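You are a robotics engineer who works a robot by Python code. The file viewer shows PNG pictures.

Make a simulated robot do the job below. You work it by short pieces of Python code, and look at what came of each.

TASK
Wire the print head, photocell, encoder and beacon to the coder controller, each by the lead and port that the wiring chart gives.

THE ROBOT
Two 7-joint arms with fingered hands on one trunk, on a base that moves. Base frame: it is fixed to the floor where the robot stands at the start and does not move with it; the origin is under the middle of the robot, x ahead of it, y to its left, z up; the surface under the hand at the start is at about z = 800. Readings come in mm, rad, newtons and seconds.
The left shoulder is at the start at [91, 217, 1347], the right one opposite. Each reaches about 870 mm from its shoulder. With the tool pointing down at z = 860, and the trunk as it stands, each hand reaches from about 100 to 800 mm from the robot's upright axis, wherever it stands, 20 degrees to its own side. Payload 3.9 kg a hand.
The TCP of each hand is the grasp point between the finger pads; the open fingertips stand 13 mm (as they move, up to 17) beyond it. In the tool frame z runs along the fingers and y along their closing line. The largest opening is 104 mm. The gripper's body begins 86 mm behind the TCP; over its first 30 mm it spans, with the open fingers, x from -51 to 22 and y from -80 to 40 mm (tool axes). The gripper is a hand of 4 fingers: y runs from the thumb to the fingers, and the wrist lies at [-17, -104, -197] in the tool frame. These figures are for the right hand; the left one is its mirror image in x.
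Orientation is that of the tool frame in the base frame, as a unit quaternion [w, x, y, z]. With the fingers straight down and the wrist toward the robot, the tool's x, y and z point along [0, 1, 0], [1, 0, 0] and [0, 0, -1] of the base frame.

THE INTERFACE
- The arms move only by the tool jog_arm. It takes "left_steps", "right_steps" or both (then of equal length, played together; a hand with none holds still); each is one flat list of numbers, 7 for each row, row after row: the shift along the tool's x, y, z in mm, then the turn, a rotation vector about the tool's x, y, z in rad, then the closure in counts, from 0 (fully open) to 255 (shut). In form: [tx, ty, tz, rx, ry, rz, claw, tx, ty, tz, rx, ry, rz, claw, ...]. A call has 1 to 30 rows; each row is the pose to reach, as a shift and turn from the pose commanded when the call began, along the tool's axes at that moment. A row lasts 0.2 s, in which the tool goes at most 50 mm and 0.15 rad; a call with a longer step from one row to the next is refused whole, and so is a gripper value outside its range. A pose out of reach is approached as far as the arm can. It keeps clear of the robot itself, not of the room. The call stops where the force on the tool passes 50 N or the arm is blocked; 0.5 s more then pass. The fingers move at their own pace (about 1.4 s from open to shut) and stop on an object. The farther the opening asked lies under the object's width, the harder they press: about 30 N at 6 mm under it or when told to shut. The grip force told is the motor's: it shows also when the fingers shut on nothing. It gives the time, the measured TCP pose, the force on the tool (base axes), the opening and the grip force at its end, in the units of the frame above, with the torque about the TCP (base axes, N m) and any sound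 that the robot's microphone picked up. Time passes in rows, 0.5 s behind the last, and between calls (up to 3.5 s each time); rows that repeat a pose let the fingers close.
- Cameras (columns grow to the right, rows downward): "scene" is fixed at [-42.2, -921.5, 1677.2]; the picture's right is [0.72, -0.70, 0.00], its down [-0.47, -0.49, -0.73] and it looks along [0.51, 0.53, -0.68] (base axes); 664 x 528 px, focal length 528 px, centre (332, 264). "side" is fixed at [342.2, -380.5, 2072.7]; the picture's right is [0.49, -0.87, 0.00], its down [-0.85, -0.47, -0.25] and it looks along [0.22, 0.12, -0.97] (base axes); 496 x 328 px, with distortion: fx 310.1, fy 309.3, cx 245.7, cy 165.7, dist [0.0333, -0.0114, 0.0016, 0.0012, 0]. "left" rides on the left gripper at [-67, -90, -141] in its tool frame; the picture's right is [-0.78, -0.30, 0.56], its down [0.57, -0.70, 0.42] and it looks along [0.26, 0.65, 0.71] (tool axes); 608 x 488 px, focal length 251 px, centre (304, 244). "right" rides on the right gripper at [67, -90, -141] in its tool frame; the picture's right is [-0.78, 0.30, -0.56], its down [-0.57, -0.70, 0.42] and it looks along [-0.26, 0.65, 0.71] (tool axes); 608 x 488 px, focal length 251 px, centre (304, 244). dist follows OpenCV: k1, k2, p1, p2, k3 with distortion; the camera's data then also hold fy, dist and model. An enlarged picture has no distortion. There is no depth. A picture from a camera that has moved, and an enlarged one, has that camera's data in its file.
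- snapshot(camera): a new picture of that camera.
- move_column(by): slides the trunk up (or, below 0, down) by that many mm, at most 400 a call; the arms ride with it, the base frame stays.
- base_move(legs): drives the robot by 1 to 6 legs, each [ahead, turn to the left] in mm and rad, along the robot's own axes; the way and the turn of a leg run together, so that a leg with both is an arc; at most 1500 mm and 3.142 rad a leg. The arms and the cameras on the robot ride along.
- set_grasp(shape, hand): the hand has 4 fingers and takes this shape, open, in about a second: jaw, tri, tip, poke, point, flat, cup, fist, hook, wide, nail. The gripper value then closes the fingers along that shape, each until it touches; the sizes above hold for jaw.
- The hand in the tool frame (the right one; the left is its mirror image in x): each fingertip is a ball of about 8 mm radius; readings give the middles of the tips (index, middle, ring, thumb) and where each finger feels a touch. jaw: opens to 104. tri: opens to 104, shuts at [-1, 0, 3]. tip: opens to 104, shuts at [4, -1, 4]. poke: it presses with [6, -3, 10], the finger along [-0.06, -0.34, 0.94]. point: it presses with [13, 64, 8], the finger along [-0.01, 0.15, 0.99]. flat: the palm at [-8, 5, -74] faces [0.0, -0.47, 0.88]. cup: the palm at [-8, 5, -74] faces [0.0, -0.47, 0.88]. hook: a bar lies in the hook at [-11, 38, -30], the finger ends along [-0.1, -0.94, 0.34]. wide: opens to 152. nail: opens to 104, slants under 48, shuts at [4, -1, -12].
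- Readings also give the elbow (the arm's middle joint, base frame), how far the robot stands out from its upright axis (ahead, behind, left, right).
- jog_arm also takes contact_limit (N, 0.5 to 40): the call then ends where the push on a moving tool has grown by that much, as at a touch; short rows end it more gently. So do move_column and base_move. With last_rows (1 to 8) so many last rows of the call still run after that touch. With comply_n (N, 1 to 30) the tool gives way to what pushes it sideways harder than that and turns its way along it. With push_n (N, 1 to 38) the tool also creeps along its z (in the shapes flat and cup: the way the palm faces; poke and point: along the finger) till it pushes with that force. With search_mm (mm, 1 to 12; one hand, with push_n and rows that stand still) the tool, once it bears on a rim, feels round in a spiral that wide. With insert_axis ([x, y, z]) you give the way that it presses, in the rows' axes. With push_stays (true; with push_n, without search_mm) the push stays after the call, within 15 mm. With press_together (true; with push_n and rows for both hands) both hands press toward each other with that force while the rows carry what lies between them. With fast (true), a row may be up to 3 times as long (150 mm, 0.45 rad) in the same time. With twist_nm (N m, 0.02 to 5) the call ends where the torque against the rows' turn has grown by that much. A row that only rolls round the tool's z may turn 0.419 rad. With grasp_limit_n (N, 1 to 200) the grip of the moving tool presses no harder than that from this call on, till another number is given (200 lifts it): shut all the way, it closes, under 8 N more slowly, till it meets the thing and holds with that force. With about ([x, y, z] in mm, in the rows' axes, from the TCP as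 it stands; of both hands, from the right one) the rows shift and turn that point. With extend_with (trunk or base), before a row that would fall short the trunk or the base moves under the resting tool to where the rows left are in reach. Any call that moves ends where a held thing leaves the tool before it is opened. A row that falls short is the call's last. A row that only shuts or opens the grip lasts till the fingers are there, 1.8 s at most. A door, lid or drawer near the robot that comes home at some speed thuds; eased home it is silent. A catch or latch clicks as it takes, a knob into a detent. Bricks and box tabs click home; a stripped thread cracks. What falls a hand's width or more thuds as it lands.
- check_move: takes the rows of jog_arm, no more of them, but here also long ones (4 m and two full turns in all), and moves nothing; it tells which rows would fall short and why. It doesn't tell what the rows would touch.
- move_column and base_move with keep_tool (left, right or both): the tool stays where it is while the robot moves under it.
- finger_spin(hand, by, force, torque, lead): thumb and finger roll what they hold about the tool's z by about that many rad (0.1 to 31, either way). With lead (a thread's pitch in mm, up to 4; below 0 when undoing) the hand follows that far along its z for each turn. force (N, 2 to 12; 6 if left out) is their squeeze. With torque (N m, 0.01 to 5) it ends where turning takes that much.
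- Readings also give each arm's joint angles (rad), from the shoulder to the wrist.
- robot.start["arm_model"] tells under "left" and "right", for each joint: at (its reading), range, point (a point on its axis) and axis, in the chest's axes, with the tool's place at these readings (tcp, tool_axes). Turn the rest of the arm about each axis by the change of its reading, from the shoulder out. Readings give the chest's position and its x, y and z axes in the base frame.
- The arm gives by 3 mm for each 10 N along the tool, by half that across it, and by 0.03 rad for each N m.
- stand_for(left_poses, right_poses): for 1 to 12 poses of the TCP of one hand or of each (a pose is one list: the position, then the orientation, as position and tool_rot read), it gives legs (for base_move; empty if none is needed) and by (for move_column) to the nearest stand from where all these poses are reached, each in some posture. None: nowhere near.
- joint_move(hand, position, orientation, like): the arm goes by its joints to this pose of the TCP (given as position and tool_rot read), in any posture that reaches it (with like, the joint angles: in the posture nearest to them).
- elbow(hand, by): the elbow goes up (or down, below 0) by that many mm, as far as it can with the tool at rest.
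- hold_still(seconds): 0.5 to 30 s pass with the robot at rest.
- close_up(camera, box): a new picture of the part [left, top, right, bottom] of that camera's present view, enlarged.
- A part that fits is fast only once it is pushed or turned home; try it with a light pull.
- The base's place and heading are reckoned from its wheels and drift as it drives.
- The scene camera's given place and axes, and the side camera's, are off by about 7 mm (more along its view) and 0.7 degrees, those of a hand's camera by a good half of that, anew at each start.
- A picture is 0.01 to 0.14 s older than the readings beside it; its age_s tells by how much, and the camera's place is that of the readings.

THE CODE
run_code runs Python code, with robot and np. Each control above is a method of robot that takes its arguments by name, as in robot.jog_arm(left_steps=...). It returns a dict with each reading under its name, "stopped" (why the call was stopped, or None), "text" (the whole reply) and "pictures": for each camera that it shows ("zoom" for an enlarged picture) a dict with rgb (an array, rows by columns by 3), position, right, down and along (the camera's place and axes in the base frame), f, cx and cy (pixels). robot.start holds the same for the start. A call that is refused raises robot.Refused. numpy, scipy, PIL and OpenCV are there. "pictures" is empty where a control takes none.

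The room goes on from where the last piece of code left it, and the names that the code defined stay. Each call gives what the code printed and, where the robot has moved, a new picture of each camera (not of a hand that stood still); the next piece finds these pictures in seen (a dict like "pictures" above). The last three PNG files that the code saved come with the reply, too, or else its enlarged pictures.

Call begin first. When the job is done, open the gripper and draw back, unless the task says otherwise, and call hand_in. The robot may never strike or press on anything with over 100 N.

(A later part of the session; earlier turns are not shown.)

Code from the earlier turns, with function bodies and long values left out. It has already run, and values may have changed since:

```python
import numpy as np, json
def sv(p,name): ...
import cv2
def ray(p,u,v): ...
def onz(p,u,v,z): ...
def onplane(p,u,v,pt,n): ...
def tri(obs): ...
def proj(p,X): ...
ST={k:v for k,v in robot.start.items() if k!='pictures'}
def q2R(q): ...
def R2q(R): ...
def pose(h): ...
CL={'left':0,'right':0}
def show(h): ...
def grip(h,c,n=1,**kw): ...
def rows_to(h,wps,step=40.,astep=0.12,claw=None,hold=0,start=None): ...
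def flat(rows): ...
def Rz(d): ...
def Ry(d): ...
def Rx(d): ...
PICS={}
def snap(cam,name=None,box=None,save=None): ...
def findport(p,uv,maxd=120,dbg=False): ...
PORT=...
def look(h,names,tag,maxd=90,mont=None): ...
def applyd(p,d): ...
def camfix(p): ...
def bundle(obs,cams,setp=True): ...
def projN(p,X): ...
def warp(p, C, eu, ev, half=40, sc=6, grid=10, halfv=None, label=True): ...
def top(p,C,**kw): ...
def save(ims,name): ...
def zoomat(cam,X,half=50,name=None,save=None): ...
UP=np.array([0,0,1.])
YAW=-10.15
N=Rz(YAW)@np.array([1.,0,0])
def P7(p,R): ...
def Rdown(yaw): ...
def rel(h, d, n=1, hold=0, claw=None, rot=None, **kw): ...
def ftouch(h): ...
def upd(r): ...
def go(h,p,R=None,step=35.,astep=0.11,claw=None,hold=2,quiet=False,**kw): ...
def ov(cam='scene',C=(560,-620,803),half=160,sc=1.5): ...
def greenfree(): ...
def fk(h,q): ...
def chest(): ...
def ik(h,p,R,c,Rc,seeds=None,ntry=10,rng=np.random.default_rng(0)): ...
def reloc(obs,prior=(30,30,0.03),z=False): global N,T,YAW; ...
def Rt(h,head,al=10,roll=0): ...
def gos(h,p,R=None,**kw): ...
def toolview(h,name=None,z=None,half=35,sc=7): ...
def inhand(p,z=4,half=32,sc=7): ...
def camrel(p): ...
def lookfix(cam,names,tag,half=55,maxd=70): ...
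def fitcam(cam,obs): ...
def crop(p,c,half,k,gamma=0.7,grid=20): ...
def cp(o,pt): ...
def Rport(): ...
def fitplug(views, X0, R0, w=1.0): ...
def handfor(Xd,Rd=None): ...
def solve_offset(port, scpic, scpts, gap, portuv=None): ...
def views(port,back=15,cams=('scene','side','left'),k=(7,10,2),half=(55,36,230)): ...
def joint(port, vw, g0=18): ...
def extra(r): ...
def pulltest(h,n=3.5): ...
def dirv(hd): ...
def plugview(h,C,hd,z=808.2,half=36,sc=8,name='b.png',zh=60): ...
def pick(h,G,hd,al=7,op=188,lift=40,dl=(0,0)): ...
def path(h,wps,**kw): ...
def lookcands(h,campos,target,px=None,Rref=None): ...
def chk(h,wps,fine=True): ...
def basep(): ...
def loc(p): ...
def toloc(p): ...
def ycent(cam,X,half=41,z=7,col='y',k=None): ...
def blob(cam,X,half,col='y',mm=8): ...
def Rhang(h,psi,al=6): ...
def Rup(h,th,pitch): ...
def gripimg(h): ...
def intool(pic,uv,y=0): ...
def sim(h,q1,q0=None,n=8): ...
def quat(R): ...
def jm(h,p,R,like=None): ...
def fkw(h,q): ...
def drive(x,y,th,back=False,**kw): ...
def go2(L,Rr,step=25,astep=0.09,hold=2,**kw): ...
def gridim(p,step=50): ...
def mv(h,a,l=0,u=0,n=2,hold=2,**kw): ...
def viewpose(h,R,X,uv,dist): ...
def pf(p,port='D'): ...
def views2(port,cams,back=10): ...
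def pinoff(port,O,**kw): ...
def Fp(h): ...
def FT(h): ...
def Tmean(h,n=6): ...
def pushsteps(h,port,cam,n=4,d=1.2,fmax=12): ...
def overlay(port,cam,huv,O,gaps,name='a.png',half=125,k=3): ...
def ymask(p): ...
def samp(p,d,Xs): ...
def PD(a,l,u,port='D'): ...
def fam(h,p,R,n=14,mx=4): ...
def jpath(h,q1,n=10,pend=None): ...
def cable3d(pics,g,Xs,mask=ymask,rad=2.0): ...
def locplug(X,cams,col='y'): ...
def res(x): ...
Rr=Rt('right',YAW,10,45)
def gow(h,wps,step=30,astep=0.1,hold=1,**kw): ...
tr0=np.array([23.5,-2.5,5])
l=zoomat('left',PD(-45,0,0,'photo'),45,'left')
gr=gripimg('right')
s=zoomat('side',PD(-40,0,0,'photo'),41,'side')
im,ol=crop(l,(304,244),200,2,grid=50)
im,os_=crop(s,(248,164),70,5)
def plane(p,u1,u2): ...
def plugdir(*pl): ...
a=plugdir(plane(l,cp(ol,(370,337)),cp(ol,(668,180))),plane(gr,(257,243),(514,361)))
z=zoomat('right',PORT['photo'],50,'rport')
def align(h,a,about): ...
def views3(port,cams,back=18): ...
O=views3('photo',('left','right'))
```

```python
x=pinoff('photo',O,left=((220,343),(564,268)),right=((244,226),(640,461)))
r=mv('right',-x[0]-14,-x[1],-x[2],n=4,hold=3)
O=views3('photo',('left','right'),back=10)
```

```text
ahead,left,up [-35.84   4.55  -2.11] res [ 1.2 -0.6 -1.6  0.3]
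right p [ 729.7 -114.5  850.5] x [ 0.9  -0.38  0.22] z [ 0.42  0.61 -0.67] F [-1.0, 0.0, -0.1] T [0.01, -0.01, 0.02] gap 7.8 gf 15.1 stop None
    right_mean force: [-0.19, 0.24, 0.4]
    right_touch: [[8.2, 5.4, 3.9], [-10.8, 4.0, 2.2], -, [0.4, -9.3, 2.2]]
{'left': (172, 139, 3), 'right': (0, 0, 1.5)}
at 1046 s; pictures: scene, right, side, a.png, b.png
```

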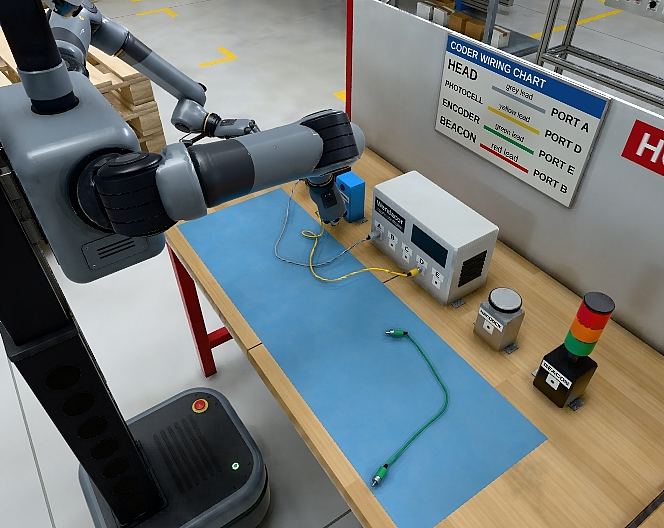

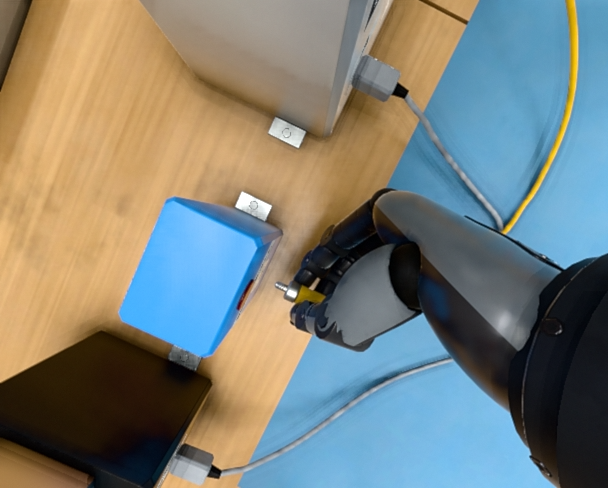

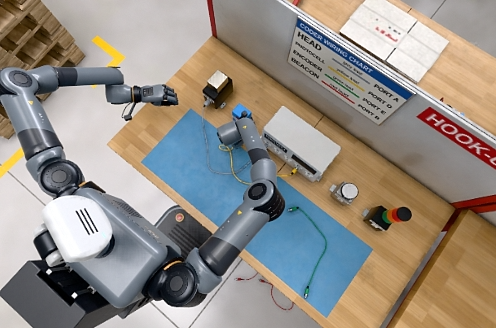

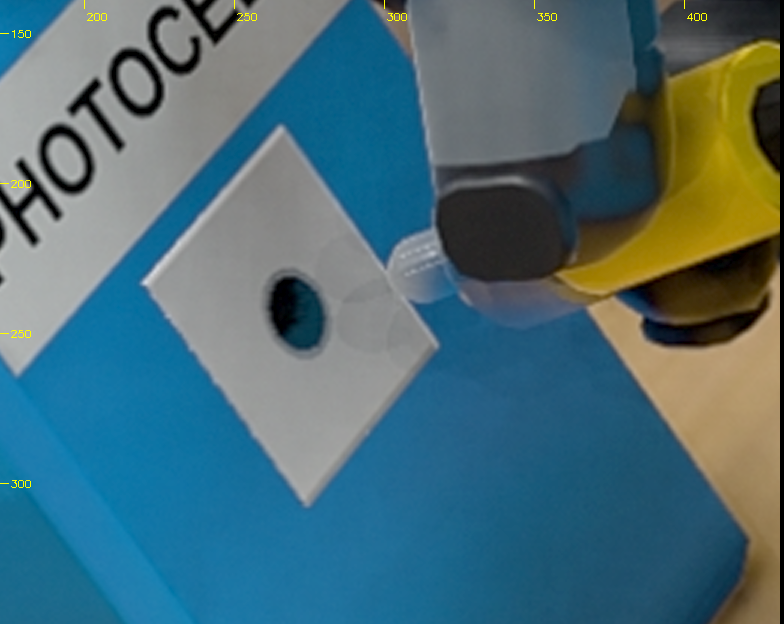

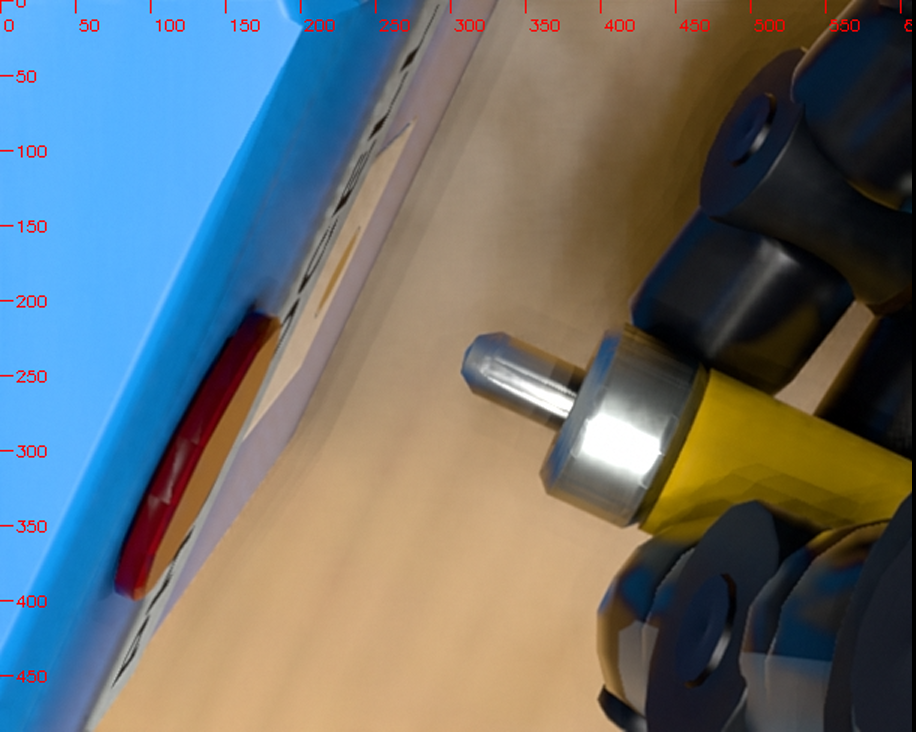

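```python
x=pinoff('photo',O,left=((296,313),(421,268)),right=((337,272),(496,365)))
r=mv('right',-x[0]-4,-x[1],-x[2],n=4,hold=3)
O=views3('photo',('left','right'),back=5)
```

```text
ahead,left,up [-14.54   1.38   0.5 ] res [ 0.6 -0.3 -0.7  0.2]
right p [ 740.3 -117.7  849.2] x [ 0.9  -0.38  0.22] z [ 0.42  0.61 -0.67] F [0.1, -0.6, -1.0] T [0.0, 0.05, 0.02] gap 8.1 gf 15.7 stop None
    right_mean force: [0.24, -0.21, -0.13]
    right_touch: [[7.9, 4.8, 3.3], [-10.9, 4.0, 1.3], -, [-1.2, -9.1, 1.8]]
{'left': (174, 138, 3), 'right': (0, 0, 1.5)}
at 1048 s; pictures: scene, right, side, a.png, b.png
```

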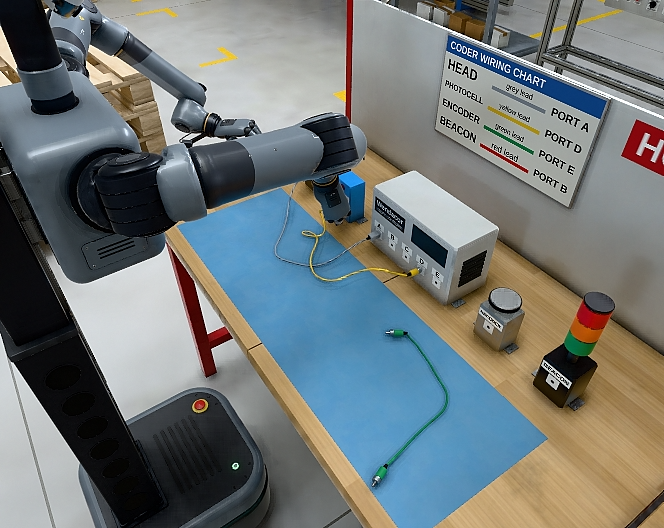

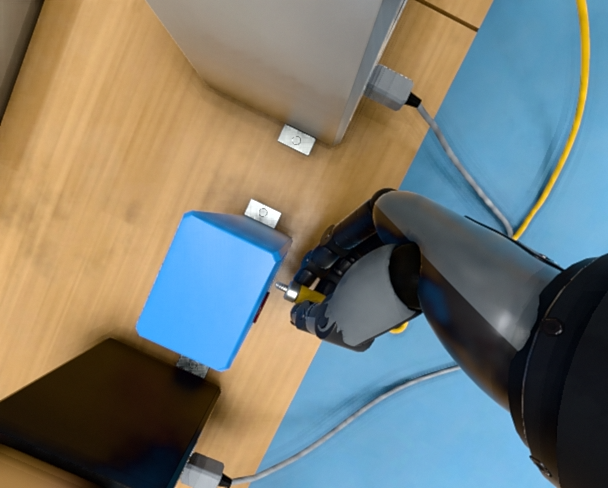

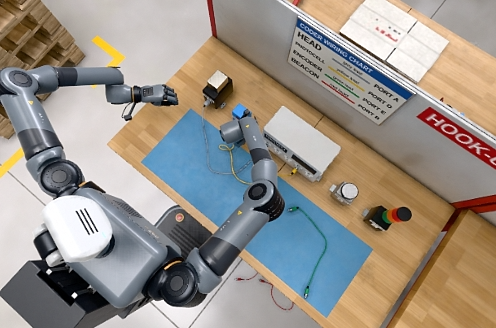

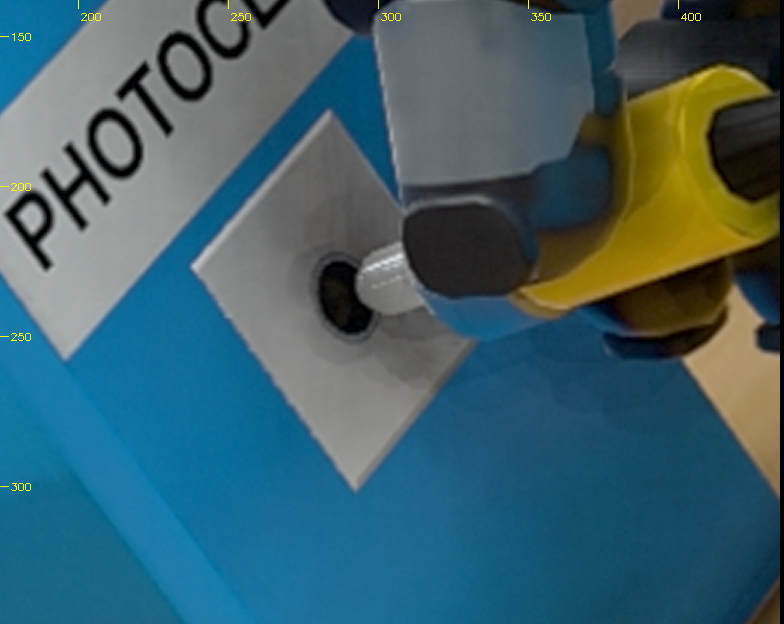

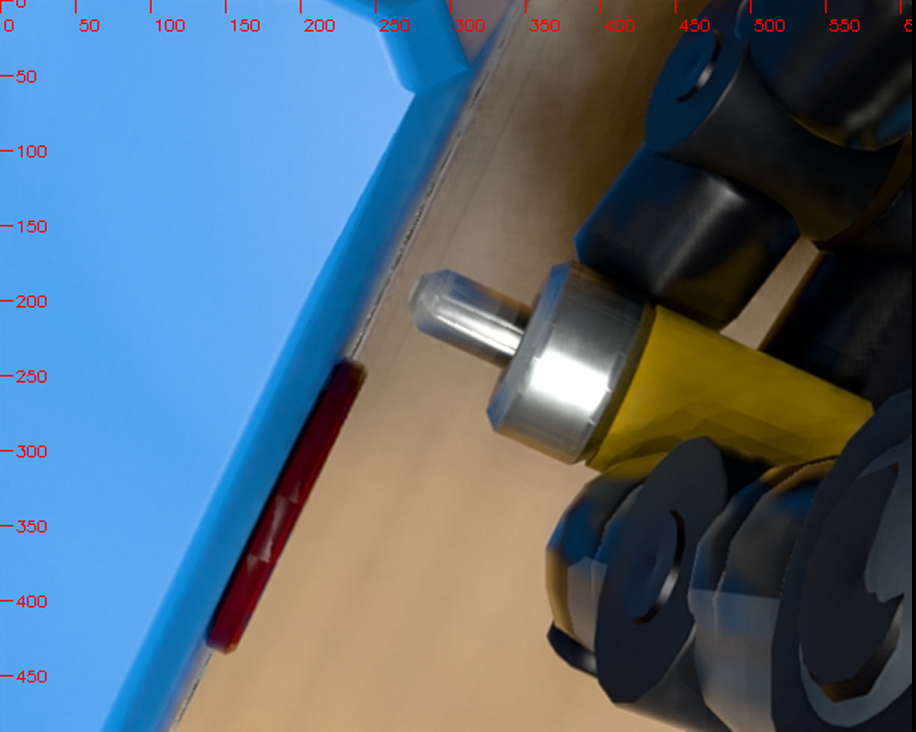

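```python
def insert(h,port,cam,n=14,d=1.3,fmax=14,after=2):
    ims=[];f=np.zeros(3);snapd=False;log=[]
    for i in range(n):
        lat=np.clip(0.15*np.sign(f[1:])*np.maximum(np.abs(f[1:])-0.4,0),-0.5,0.5)
        p,R=pose(h);dt=R.T@(Rport()@np.array([d,lat[0],lat[1]]))
        r=upd(robot.jog_arm(**{h+'_steps':flat([list(dt*min(1,(k+1)/3))+[0,0,0,CL[h]] for k in range(6)])}))
        f=Fp(h);hd_=[l for l in r['text'].split('\n') if 'heard' in l]
        print(i,f,(Rport().T@np.array(ST[h+'_wrist_torque'])).round(2),ST[h+'_finger_gap'],ST[h+'_grip_force'],[t and t[2] for t in ST[h+'_touch']],r['stopped'] or '',hd_ or '')
        if hd_: snapd=True
        elif snapd: after-=1
        if cam:
            X=PORT[port]-N*10;z=zoomat(cam,X,{'scene':55,'side':41}.get(cam,50));im,o=crop(z,proj(camfix(z),X),110 if cam in('left','right') else 55,2 if cam in('left','right') else 4,grid=500);ims.append(im)
        if r['stopped'] or -f[0]>fmax or (snapd and after<=0): break
    if cam:
        ims=[ims[k] for k in np.unique(np.linspace(0,len(ims)-1,6).round().astype(int))]
        while len(ims)%3: ims.append(ims[0]*0)
        save([np.vstack([np.hstack(ims[i:i+3]) for i in range(0,len(ims),3)])],'a.png')
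    return snapd
ok=insert('right','photo','left',n=9,fmax=12)
```

```text
0 [-0.  -0.4  0. ] [-0.01 -0.01  0.  ] 8.1 14.8 [3.6, 1.6, None, 1.8]  
1 [-1.3  0.1 -0.4] [-0.02  0.01  0.03] 7.6 14.8 [4.6, 2.0, None, 2.9]  
2 [-2.   0.8  0.2] [-0.03  0.03  0.  ] 7.6 15.3 [3.8, 2.2, None, 2.4]  
3 [-3.   0.5 -0.1] [-0.02 -0.04  0.05] 7.5 15.0 [4.2, 1.5, None, 1.9]  
4 [-4.6  0.3 -0. ] [-0.03  0.    0.03] 6.3 14.5 [4.2, 2.1, None, 3.1]  
5 [-5.8  0.4 -0.1] [-0.01 -0.01  0.04] 6.9 15.0 [3.6, 1.6, None, 3.8]  
6 [-6.8 -0.   0.3] [0.   0.04 0.  ] 6.9 14.7 [4.3, 1.7, None, 3.0]  
7 [-7.7 -0.1  0.1] [-0.01 -0.01  0.04] 6.9 15.0 [4.0, 3.2, None, 2.8]  
8 [-8.2  0.2  0.6] [-0.    0.01  0.09] 6.9 15.5 [4.4, 1.9, None, 3.7]
at 1060 s; pictures: scene, right, side, a.png
```

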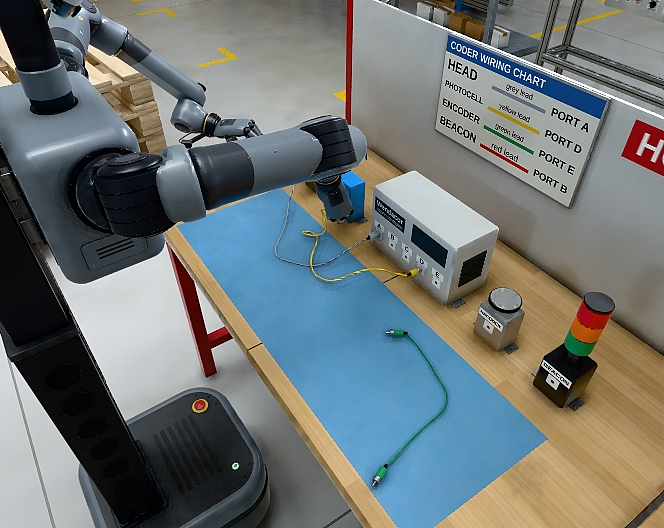

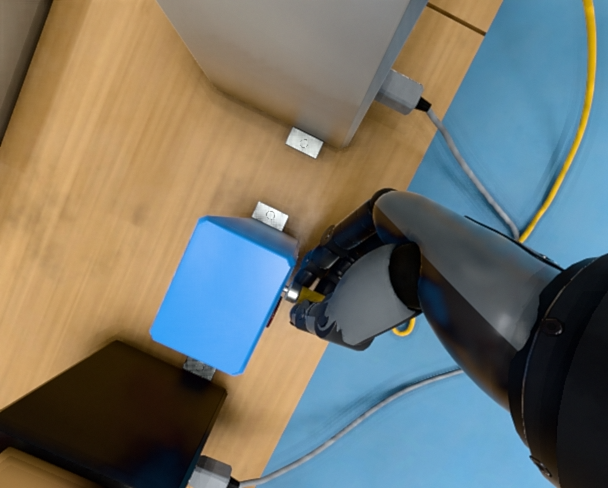

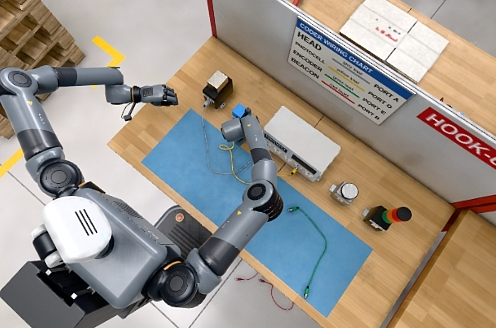

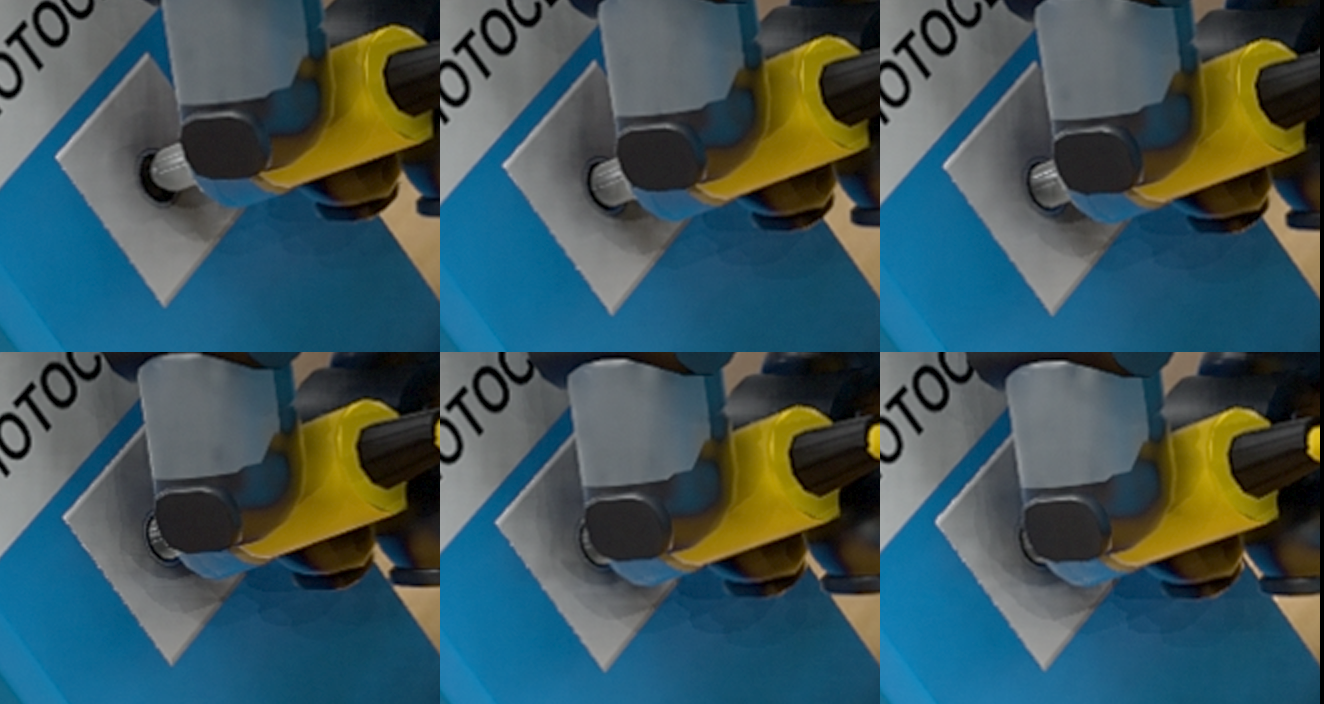

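```python
r=grip('right',255,n=2,grasp_limit_n=22)
ok=insert('right','photo','left',n=8,fmax=14)
gr=gripimg('right');save([gr['rgb']],'b.png')
```

```text
0 [-9.4 -0.5  0.8] [-0.01 -0.03  0.01] 5.5 22.0 [4.2, 1.9, None, 1.3]  
1 [-10.5  -0.2   0.3] [-0.01  0.01  0.02] 5.7 22.1 [3.9, 2.4, None, 1.5]  
2 [-8.5  0.1  0.6] [ 0.01 -0.06 -0.01] 5.7 22.1 [4.5, 1.8, None, 2.2]  ['heard: snap']
3 [-9.  -0.   1.2] [-0.02 -0.03  0.05] 5.7 21.5 [3.4, 1.2, None, 2.8]  
4 [-11.1  -0.1   1.6] [-0.05 -0.05  0.02] 5.7 22.1 [3.8, 2.2, None, 1.6]
at 1067 s; pictures: scene, right, side, a.png, b.png
```

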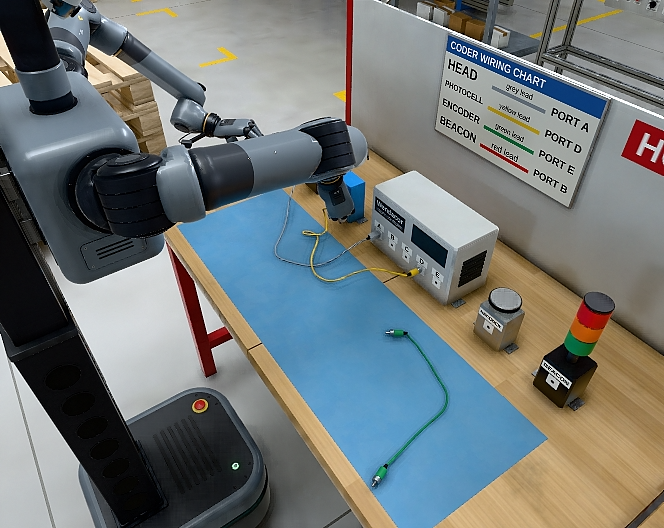

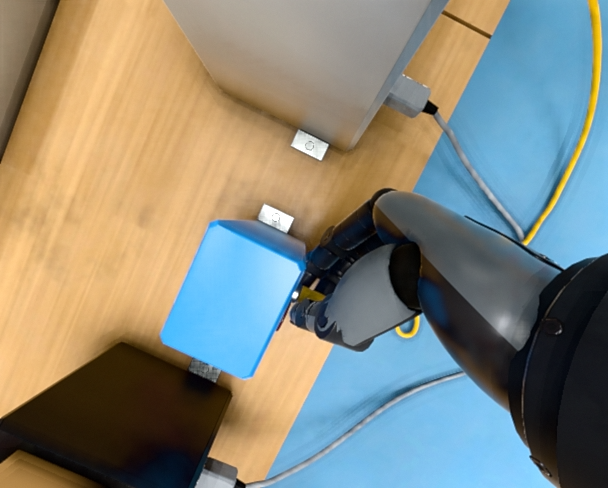

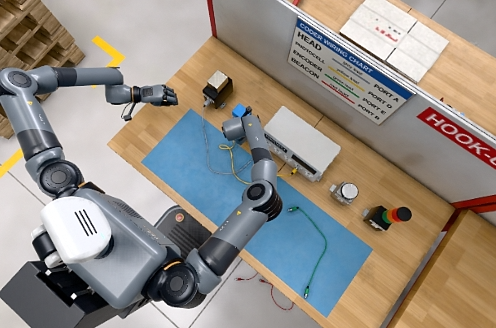

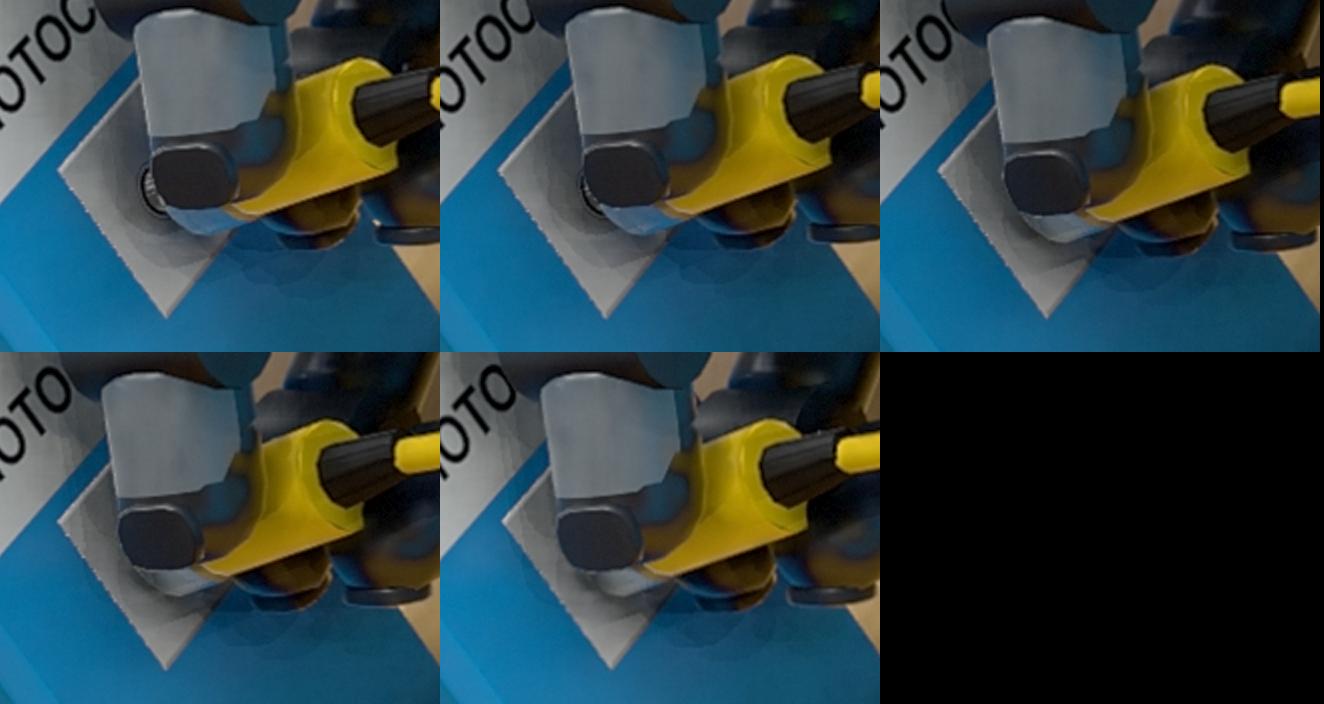

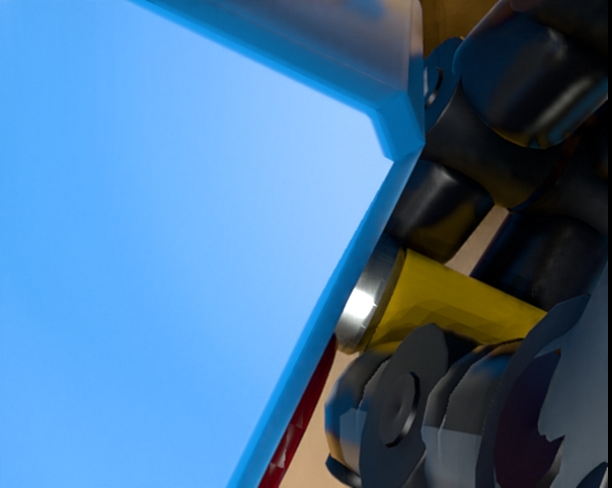

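```python
def unload(h,target=0.0,nmax=14):
    for i in range(nmax):
        f=Fp(h)[0] if i else -9
        if f>=target: break
        p,R=pose(h);dt=R.T@(-N*min(1.5,max(0.5,0.3*(target-f))))
        r=upd(robot.jog_arm(**{h+'_steps':flat([list(dt)+[0,0,0,CL[h]]]*4)}))
        if 'heard' in r['text']: print('HEARD',extra(r))
    print('force',Fp(h),'steps',i)
def release(h,c=198,pull=3.0):
    unload(h,pull)
    r=mv(h,1.0,n=1,hold=1)
    r=grip(h,c,n=2)
    p,R=pose(h)
    r=rel(h,-R[:,2]*30-N*3,n=4,hold=0,contact_limit=4)
    r=mv(h,-40,0,50,n=3,contact_limit=4)
release('right')
O=views3('photo',('left',),back=12)
```

```text
force [3.4 1.8 0.7] steps 7
right p [ 750.3 -118.2  849.7] x [ 0.9  -0.37  0.22] z [ 0.42  0.61 -0.67] F [3.6, -0.3, -0.1] T [-0.02, -0.01, -0.02] gap 5.0 gf 22.2 stop None
    right_touch: [[7.7, 5.2, 4.4], [-11.3, 4.5, 2.4], -, [-0.4, -9.0, 2.1]]
right p [ 735.3 -137.4  869.1] x [ 0.9  -0.38  0.22] z [ 0.42  0.61 -0.67] F [0.8, -0.1, 1.0] T [-0.03, 0.02, -0.02] gap 21.9 gf 0.0 stop None
right p [ 694.6 -129.9  917.9] x [ 0.9  -0.38  0.22] z [ 0.42  0.61 -0.67] F [0.3, -0.2, -0.2] T [0.0, 0.01, 0.03] gap 21.9 gf 0.1 stop None
    right_mean force: [0.16, 0.34, 0.2]
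{'left': (171, 139, 3)}
at 1080 s; pictures: scene, right, side, a.png
```

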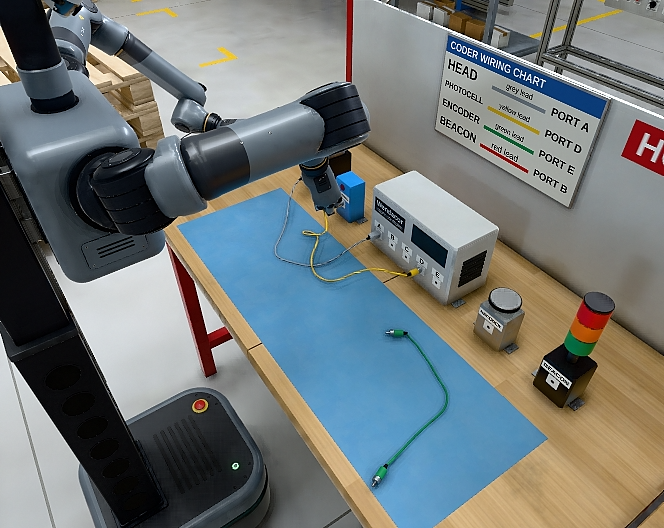

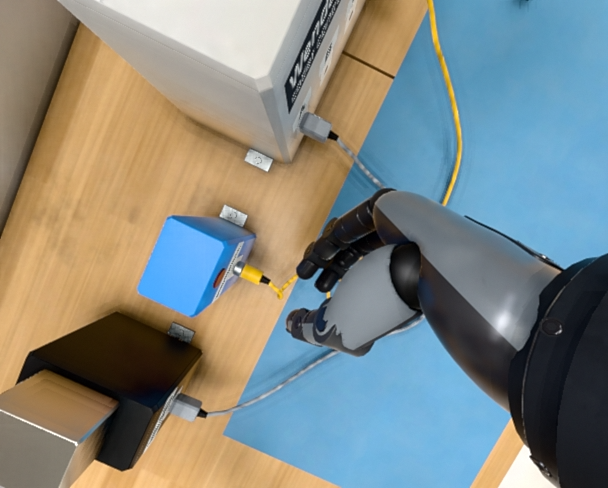

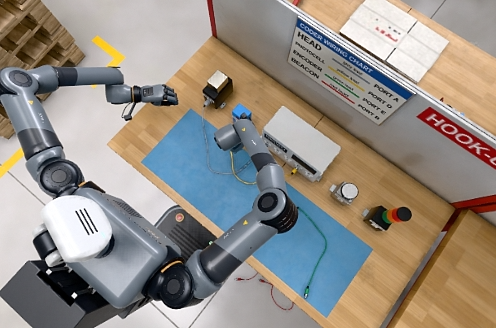

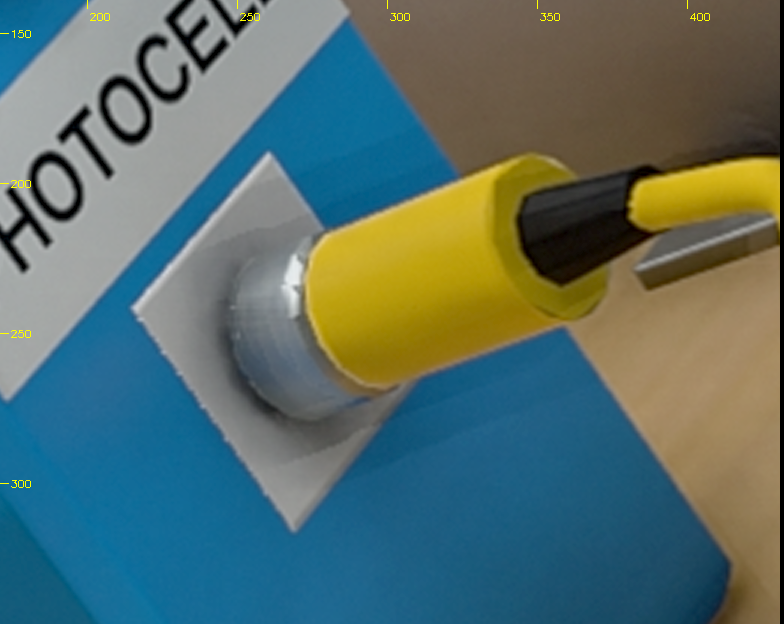

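```python
def overlay(port,cam,huv,O,gaps,name='a.png',half=130,k=3):
    q=camfix(PICS[cam]);Pp=PORT[port];Rp=Rport();o=O[cam]
    d=cp(o,huv)-proj(q,Pp)
    im,_=crop(PICS[cam],(o[0]+half+.5,o[1]+half*0.8+.5),half,k,grid=500)
    ims=[]
    for g in gaps:
        a=im.copy()
        for dx,r_,col in((0,3.35,(0,255,0)),(-g-0.7,7.5,(255,0,0)),(-g-26.7,7,(0,0,255))):
            pts=[(proj(q,Pp+Rp@np.array([dx,r_*np.cos(t),r_*np.sin(t)]))+d-o[:2])*k for t in np.linspace(0,2*np.pi,40)]
            cv2.polylines(a,[np.round(np.array(pts)*8).astype(np.int32)],False,col,1,cv2.LINE_AA,3)
        pts=[(proj(q,Pp+Rp@np.array([0,y_,z_]))+d-o[:2])*k for y_,z_ in((12,12),(12,-12),(-12,-12),(-12,12))]
        cv2.polylines(a,[np.round(np.array(pts)*8).astype(np.int32)],True,(0,255,0),1,cv2.LINE_AA,3)
        a=a[80:560,100:700].copy();cv2.putText(a,str(g),(10,30),0,1,(255,0,0),2);ims.append(a)
    save([np.vstack([np.hstack(ims[i:i+2]) for i in range(0,len(ims),2)])],name)
overlay('photo','left',(286,341),O,[0,0.7,1.4,2.1])
```

```text
at 1080 s; pictures: a.png
```

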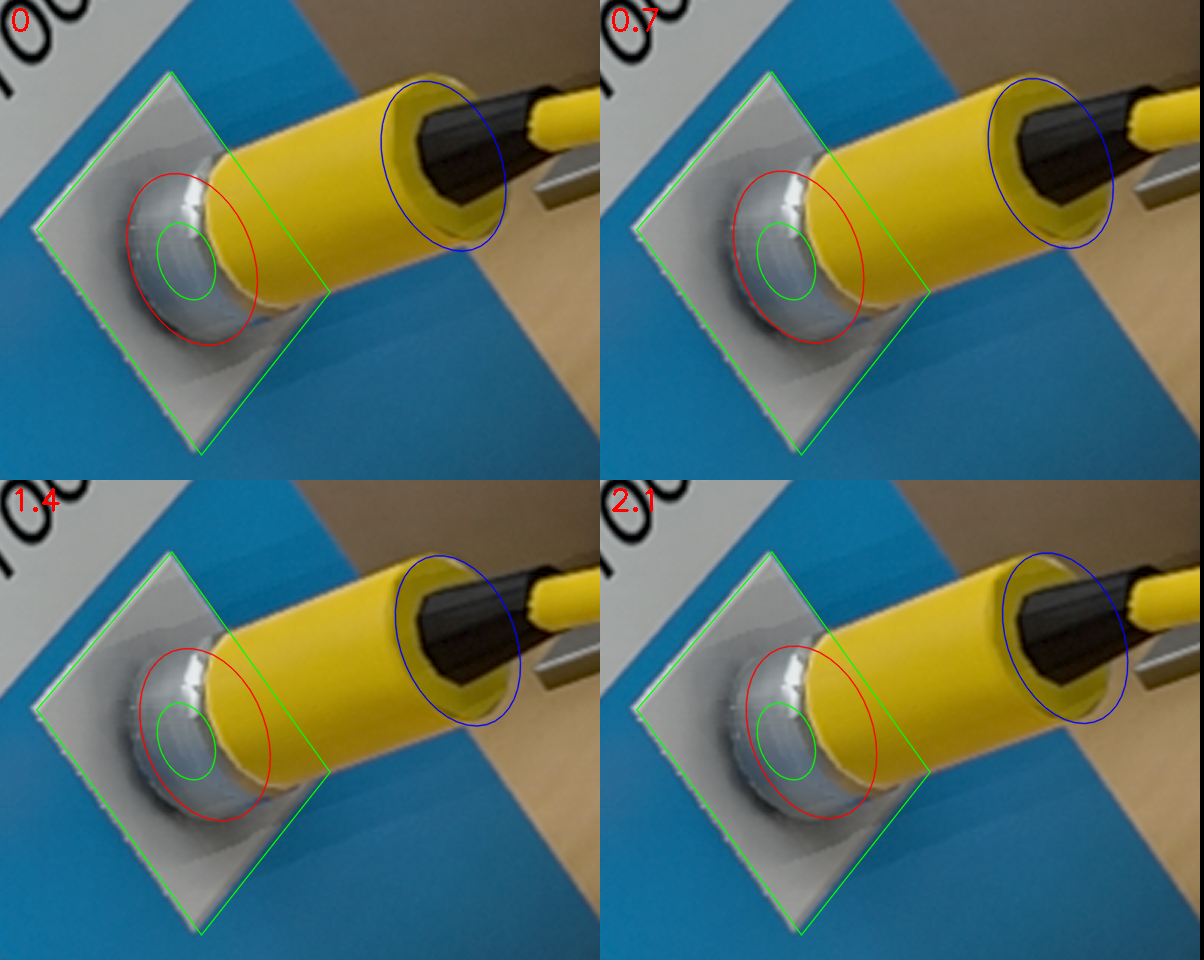

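```python
RD_=Rt('right',YAW,12,45)
r=gow('right',[(PD(-80,200,110),pose('right')[1]),(PD(-60,-30,70),RD_)],step=30)
R=Rup('left',YAW-45,36);p,cam=viewpose('left',R,PORT['D']+UP*20,(385,215),420);print(pf(p),pf(cam))
r=gow('left',[(pose('left')[0]+UP*60-N*30,None),(p,R)],step=30,hold=3)
O=views3('D',('left',),back=12)
```

```text
right p [ 650.6 -443.5  922.6] x [ 0.94 -0.32  0.15] z [ 0.33  0.64 -0.69] F [0.1, 0.1, 0.7] T [-0.02, 0.03, -0.02] gap 21.9 gf 0.1 stop None
   q [1.522, 1.417, -1.986, 1.564, -1.171, 0.803, -1.187] ['time_s: 1083.0']
[-110.  237.   82.] [-267.  300.  143.]
left p [ 643.9 -169.6  931.4] x [0.82 0.57 0.  ] z [ 0.34 -0.48 -0.81] F [-1.2, -0.3, -0.3] T [0.01, 0.02, 0.01] gap 0.2 gf 4.0 stop None
   q [0.463, 0.918, -0.791, 1.95, -2.501, 0.298, -2.808] ['time_s: 1086.8']
{'left': (173, 140, 3)}
at 1087 s; pictures: scene, right, left, side, a.png
```

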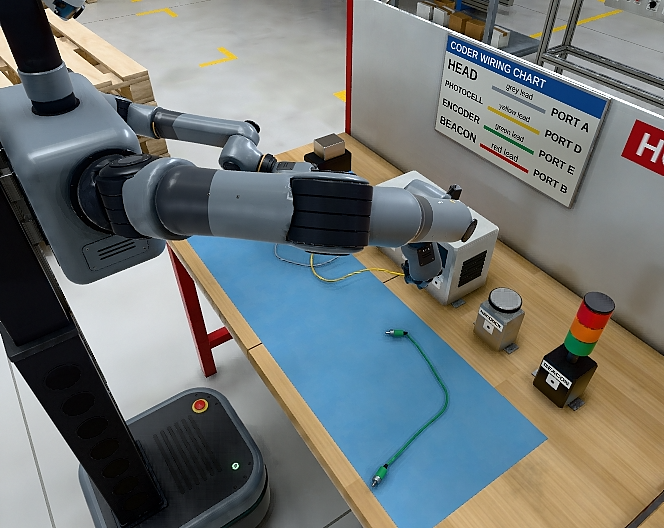

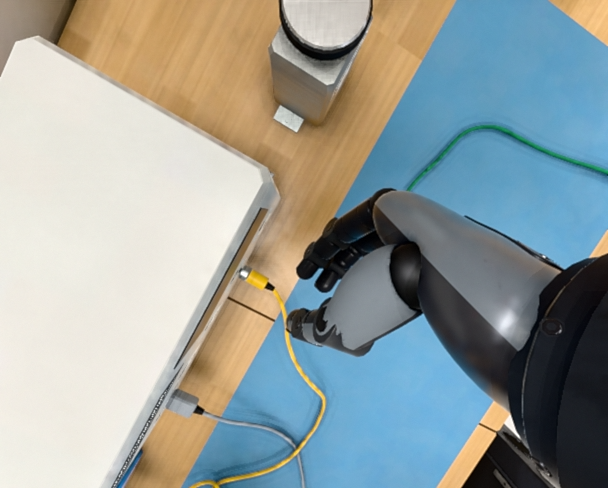

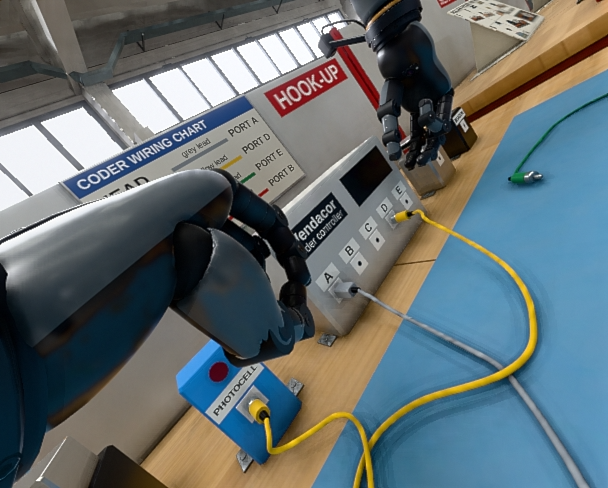

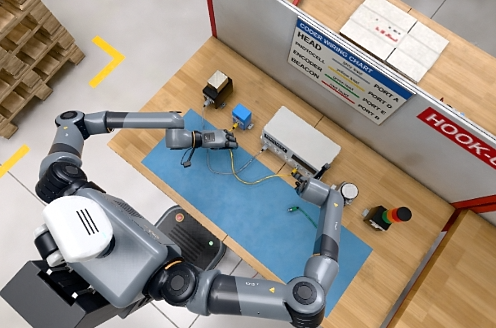

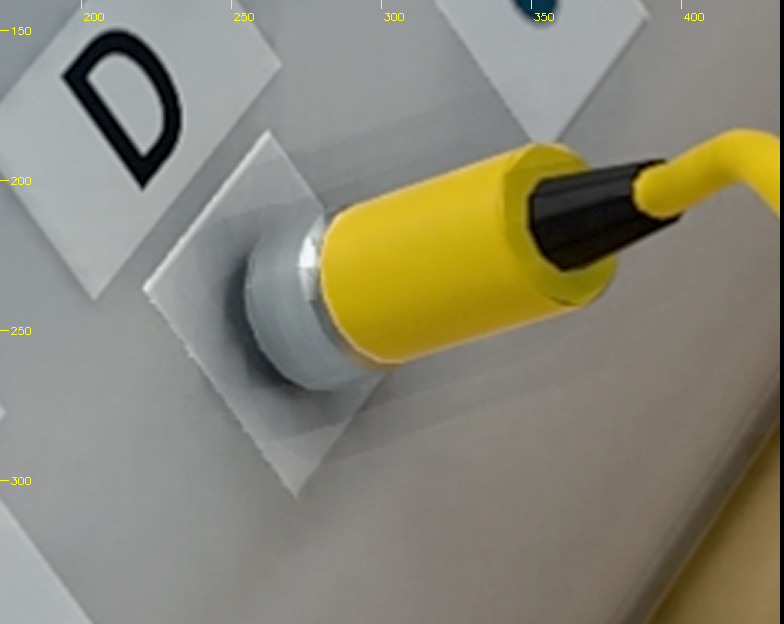

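```python
overlay('D','left',(286,313),O,[0.7,1.4,2.1,2.8],name='b.png')
pg=PD(-20.5,0,0)-RD_@np.array([0,0,2.5])+np.array([0,0,0]);print(pg,pf(pg),pf([689.6,-423,851.6]))
r=grip('right',195,n=1)
r=gos('right',pg-RD_[:,2]*35,RD_,step=15,hold=1)
r=gos('right',pg,RD_,step=5,hold=3,contact_limit=3)
O=views3('D',('left','side'),back=18)
import shutil;shutil.copy('b.png','c.png')
```

```text
[ 690.23 -420.54  852.33] [-21.  -2.   2.] [-21.  -4.   1.]
right p [ 677.2 -441.6  874.1] x [ 0.94 -0.32  0.15] z [ 0.33  0.65 -0.69] F [0.4, 0.2, 0.4] T [0.0, -0.01, -0.02] gap 22.1 gf 0.1 stop None
right p [ 689.6 -420.1  854.2] x [ 0.94 -0.32  0.15] z [ 0.33  0.64 -0.69] F [0.1, 0.0, 0.1] T [0.0, -0.02, -0.01] gap 22.1 gf 0.0 stop None
{'left': (175, 140, 3), 'side': (211, 132, 10)}
at 1091 s; pictures: scene, right, side, a.png, b.png, c.png
```

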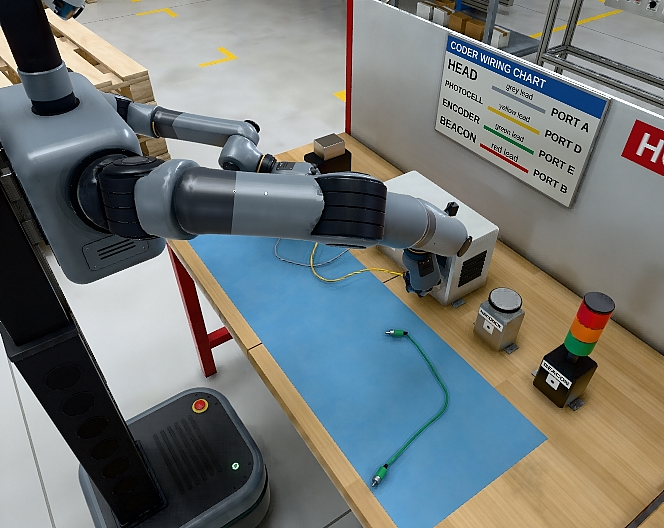

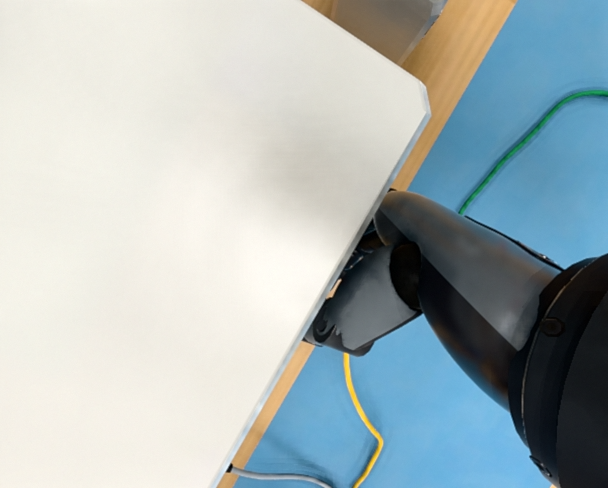

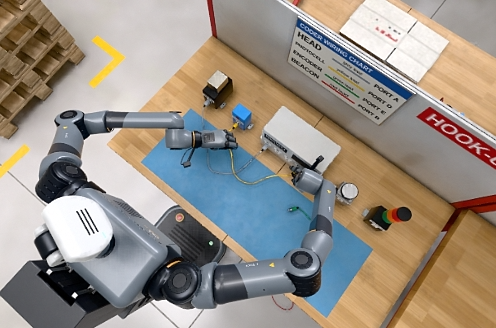

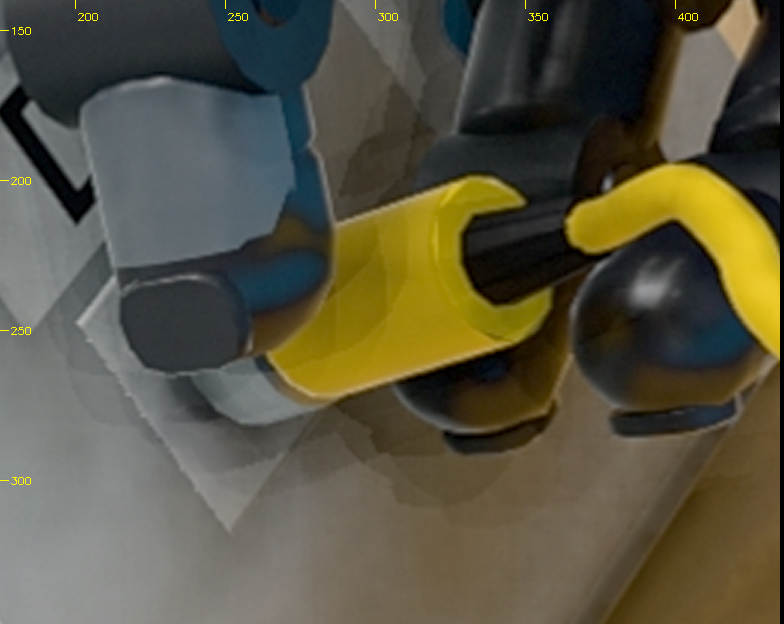

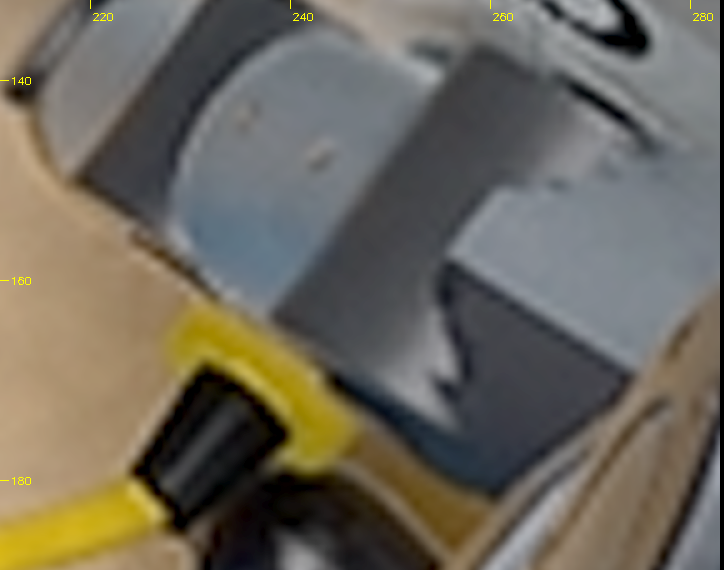

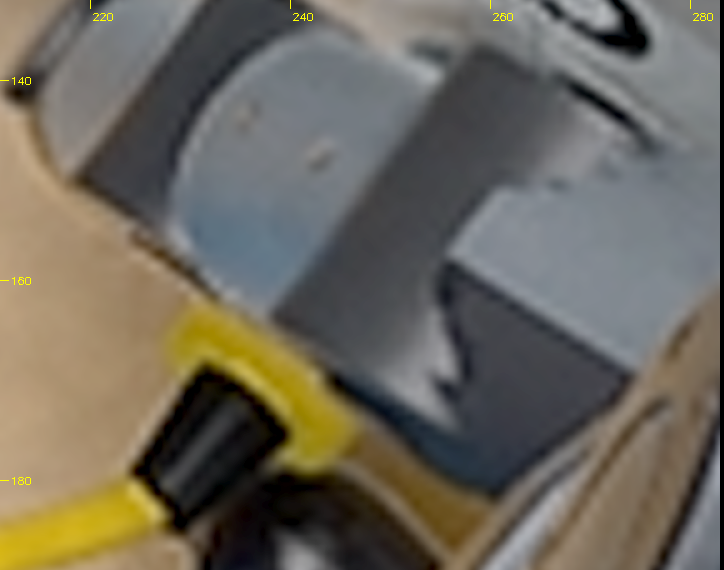

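```python
r=mv('right',1.0,n=1,hold=1)
r=grip('right',255,n=4,grasp_limit_n=20);show('right');print(ST['right_fingertips'],ST['right_touch'])
ok=insert('right','D','left',n=9,fmax=13.5,after=3)
```

```text
right p [ 691.2 -420.8  853.8] x [ 0.94 -0.32  0.15] z [ 0.33  0.64 -0.69] F [0.3, 0.2, -0.9] T [0.01, -0.02, 0.03] gap 22.1 gf 0.1 stop None
right p [ 690.  -420.4  853.6] x [ 0.94 -0.32  0.15] z [ 0.33  0.64 -0.69] F [-2.4, -1.9, 0.0] T [-0.01, 0.05, -0.03] gap 8.2 gf 20.3 stop None
[[8.2, 12.7, 3.4], [-10.9, 10.9, 3.1], [-30.2, -5.1, -64.1], [-0.4, -12.1, 2.3]] [[8.8, 9.1, 4.1], [-8.7, 7.1, 2.7], None, [0.4, -5.8, 2.5]]
0 [-4.2 -2.2  0.2] [-0.02  0.06 -0.05] 8.2 20.1 [4.3, 2.1, None, 2.6]  
1 [-7.3 -1.9 -0.2] [ 0.04  0.02 -0.03] 8.2 20.2 [4.3, 2.5, None, 2.0]  
2 [-9.  -1.8 -0.1] [-0.02  0.01 -0.03] 8.2 20.0 [4.4, 2.0, None, 2.2]  
3 [-9.1 -1.8  0.1] [ 0.    0.05 -0.05] 8.0 20.3 [4.6, 2.4, None, 2.2]  
4 [-10.1  -1.7  -0.3] [-0.01  0.07  0.01] 8.0 19.9 [3.3, 2.6, None, 1.9]  
5 [-12.6  -1.4  -0.2] [ 0.02  0.03 -0.02] 7.9 19.3 [3.9, 2.1, None, 1.4]  
6 [-13.4  -1.7  -0. ] [-0.01  0.01 -0.01] 7.9 19.9 [4.6, 2.2, None, 2.1]  
7 [-15.6  -1.3  -0.2] [-0.01  0.02  0.  ] 8.0 20.0 [4.8, 2.5, None, 1.5]
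at 1104 s; pictures: scene, right, side, a.png
```

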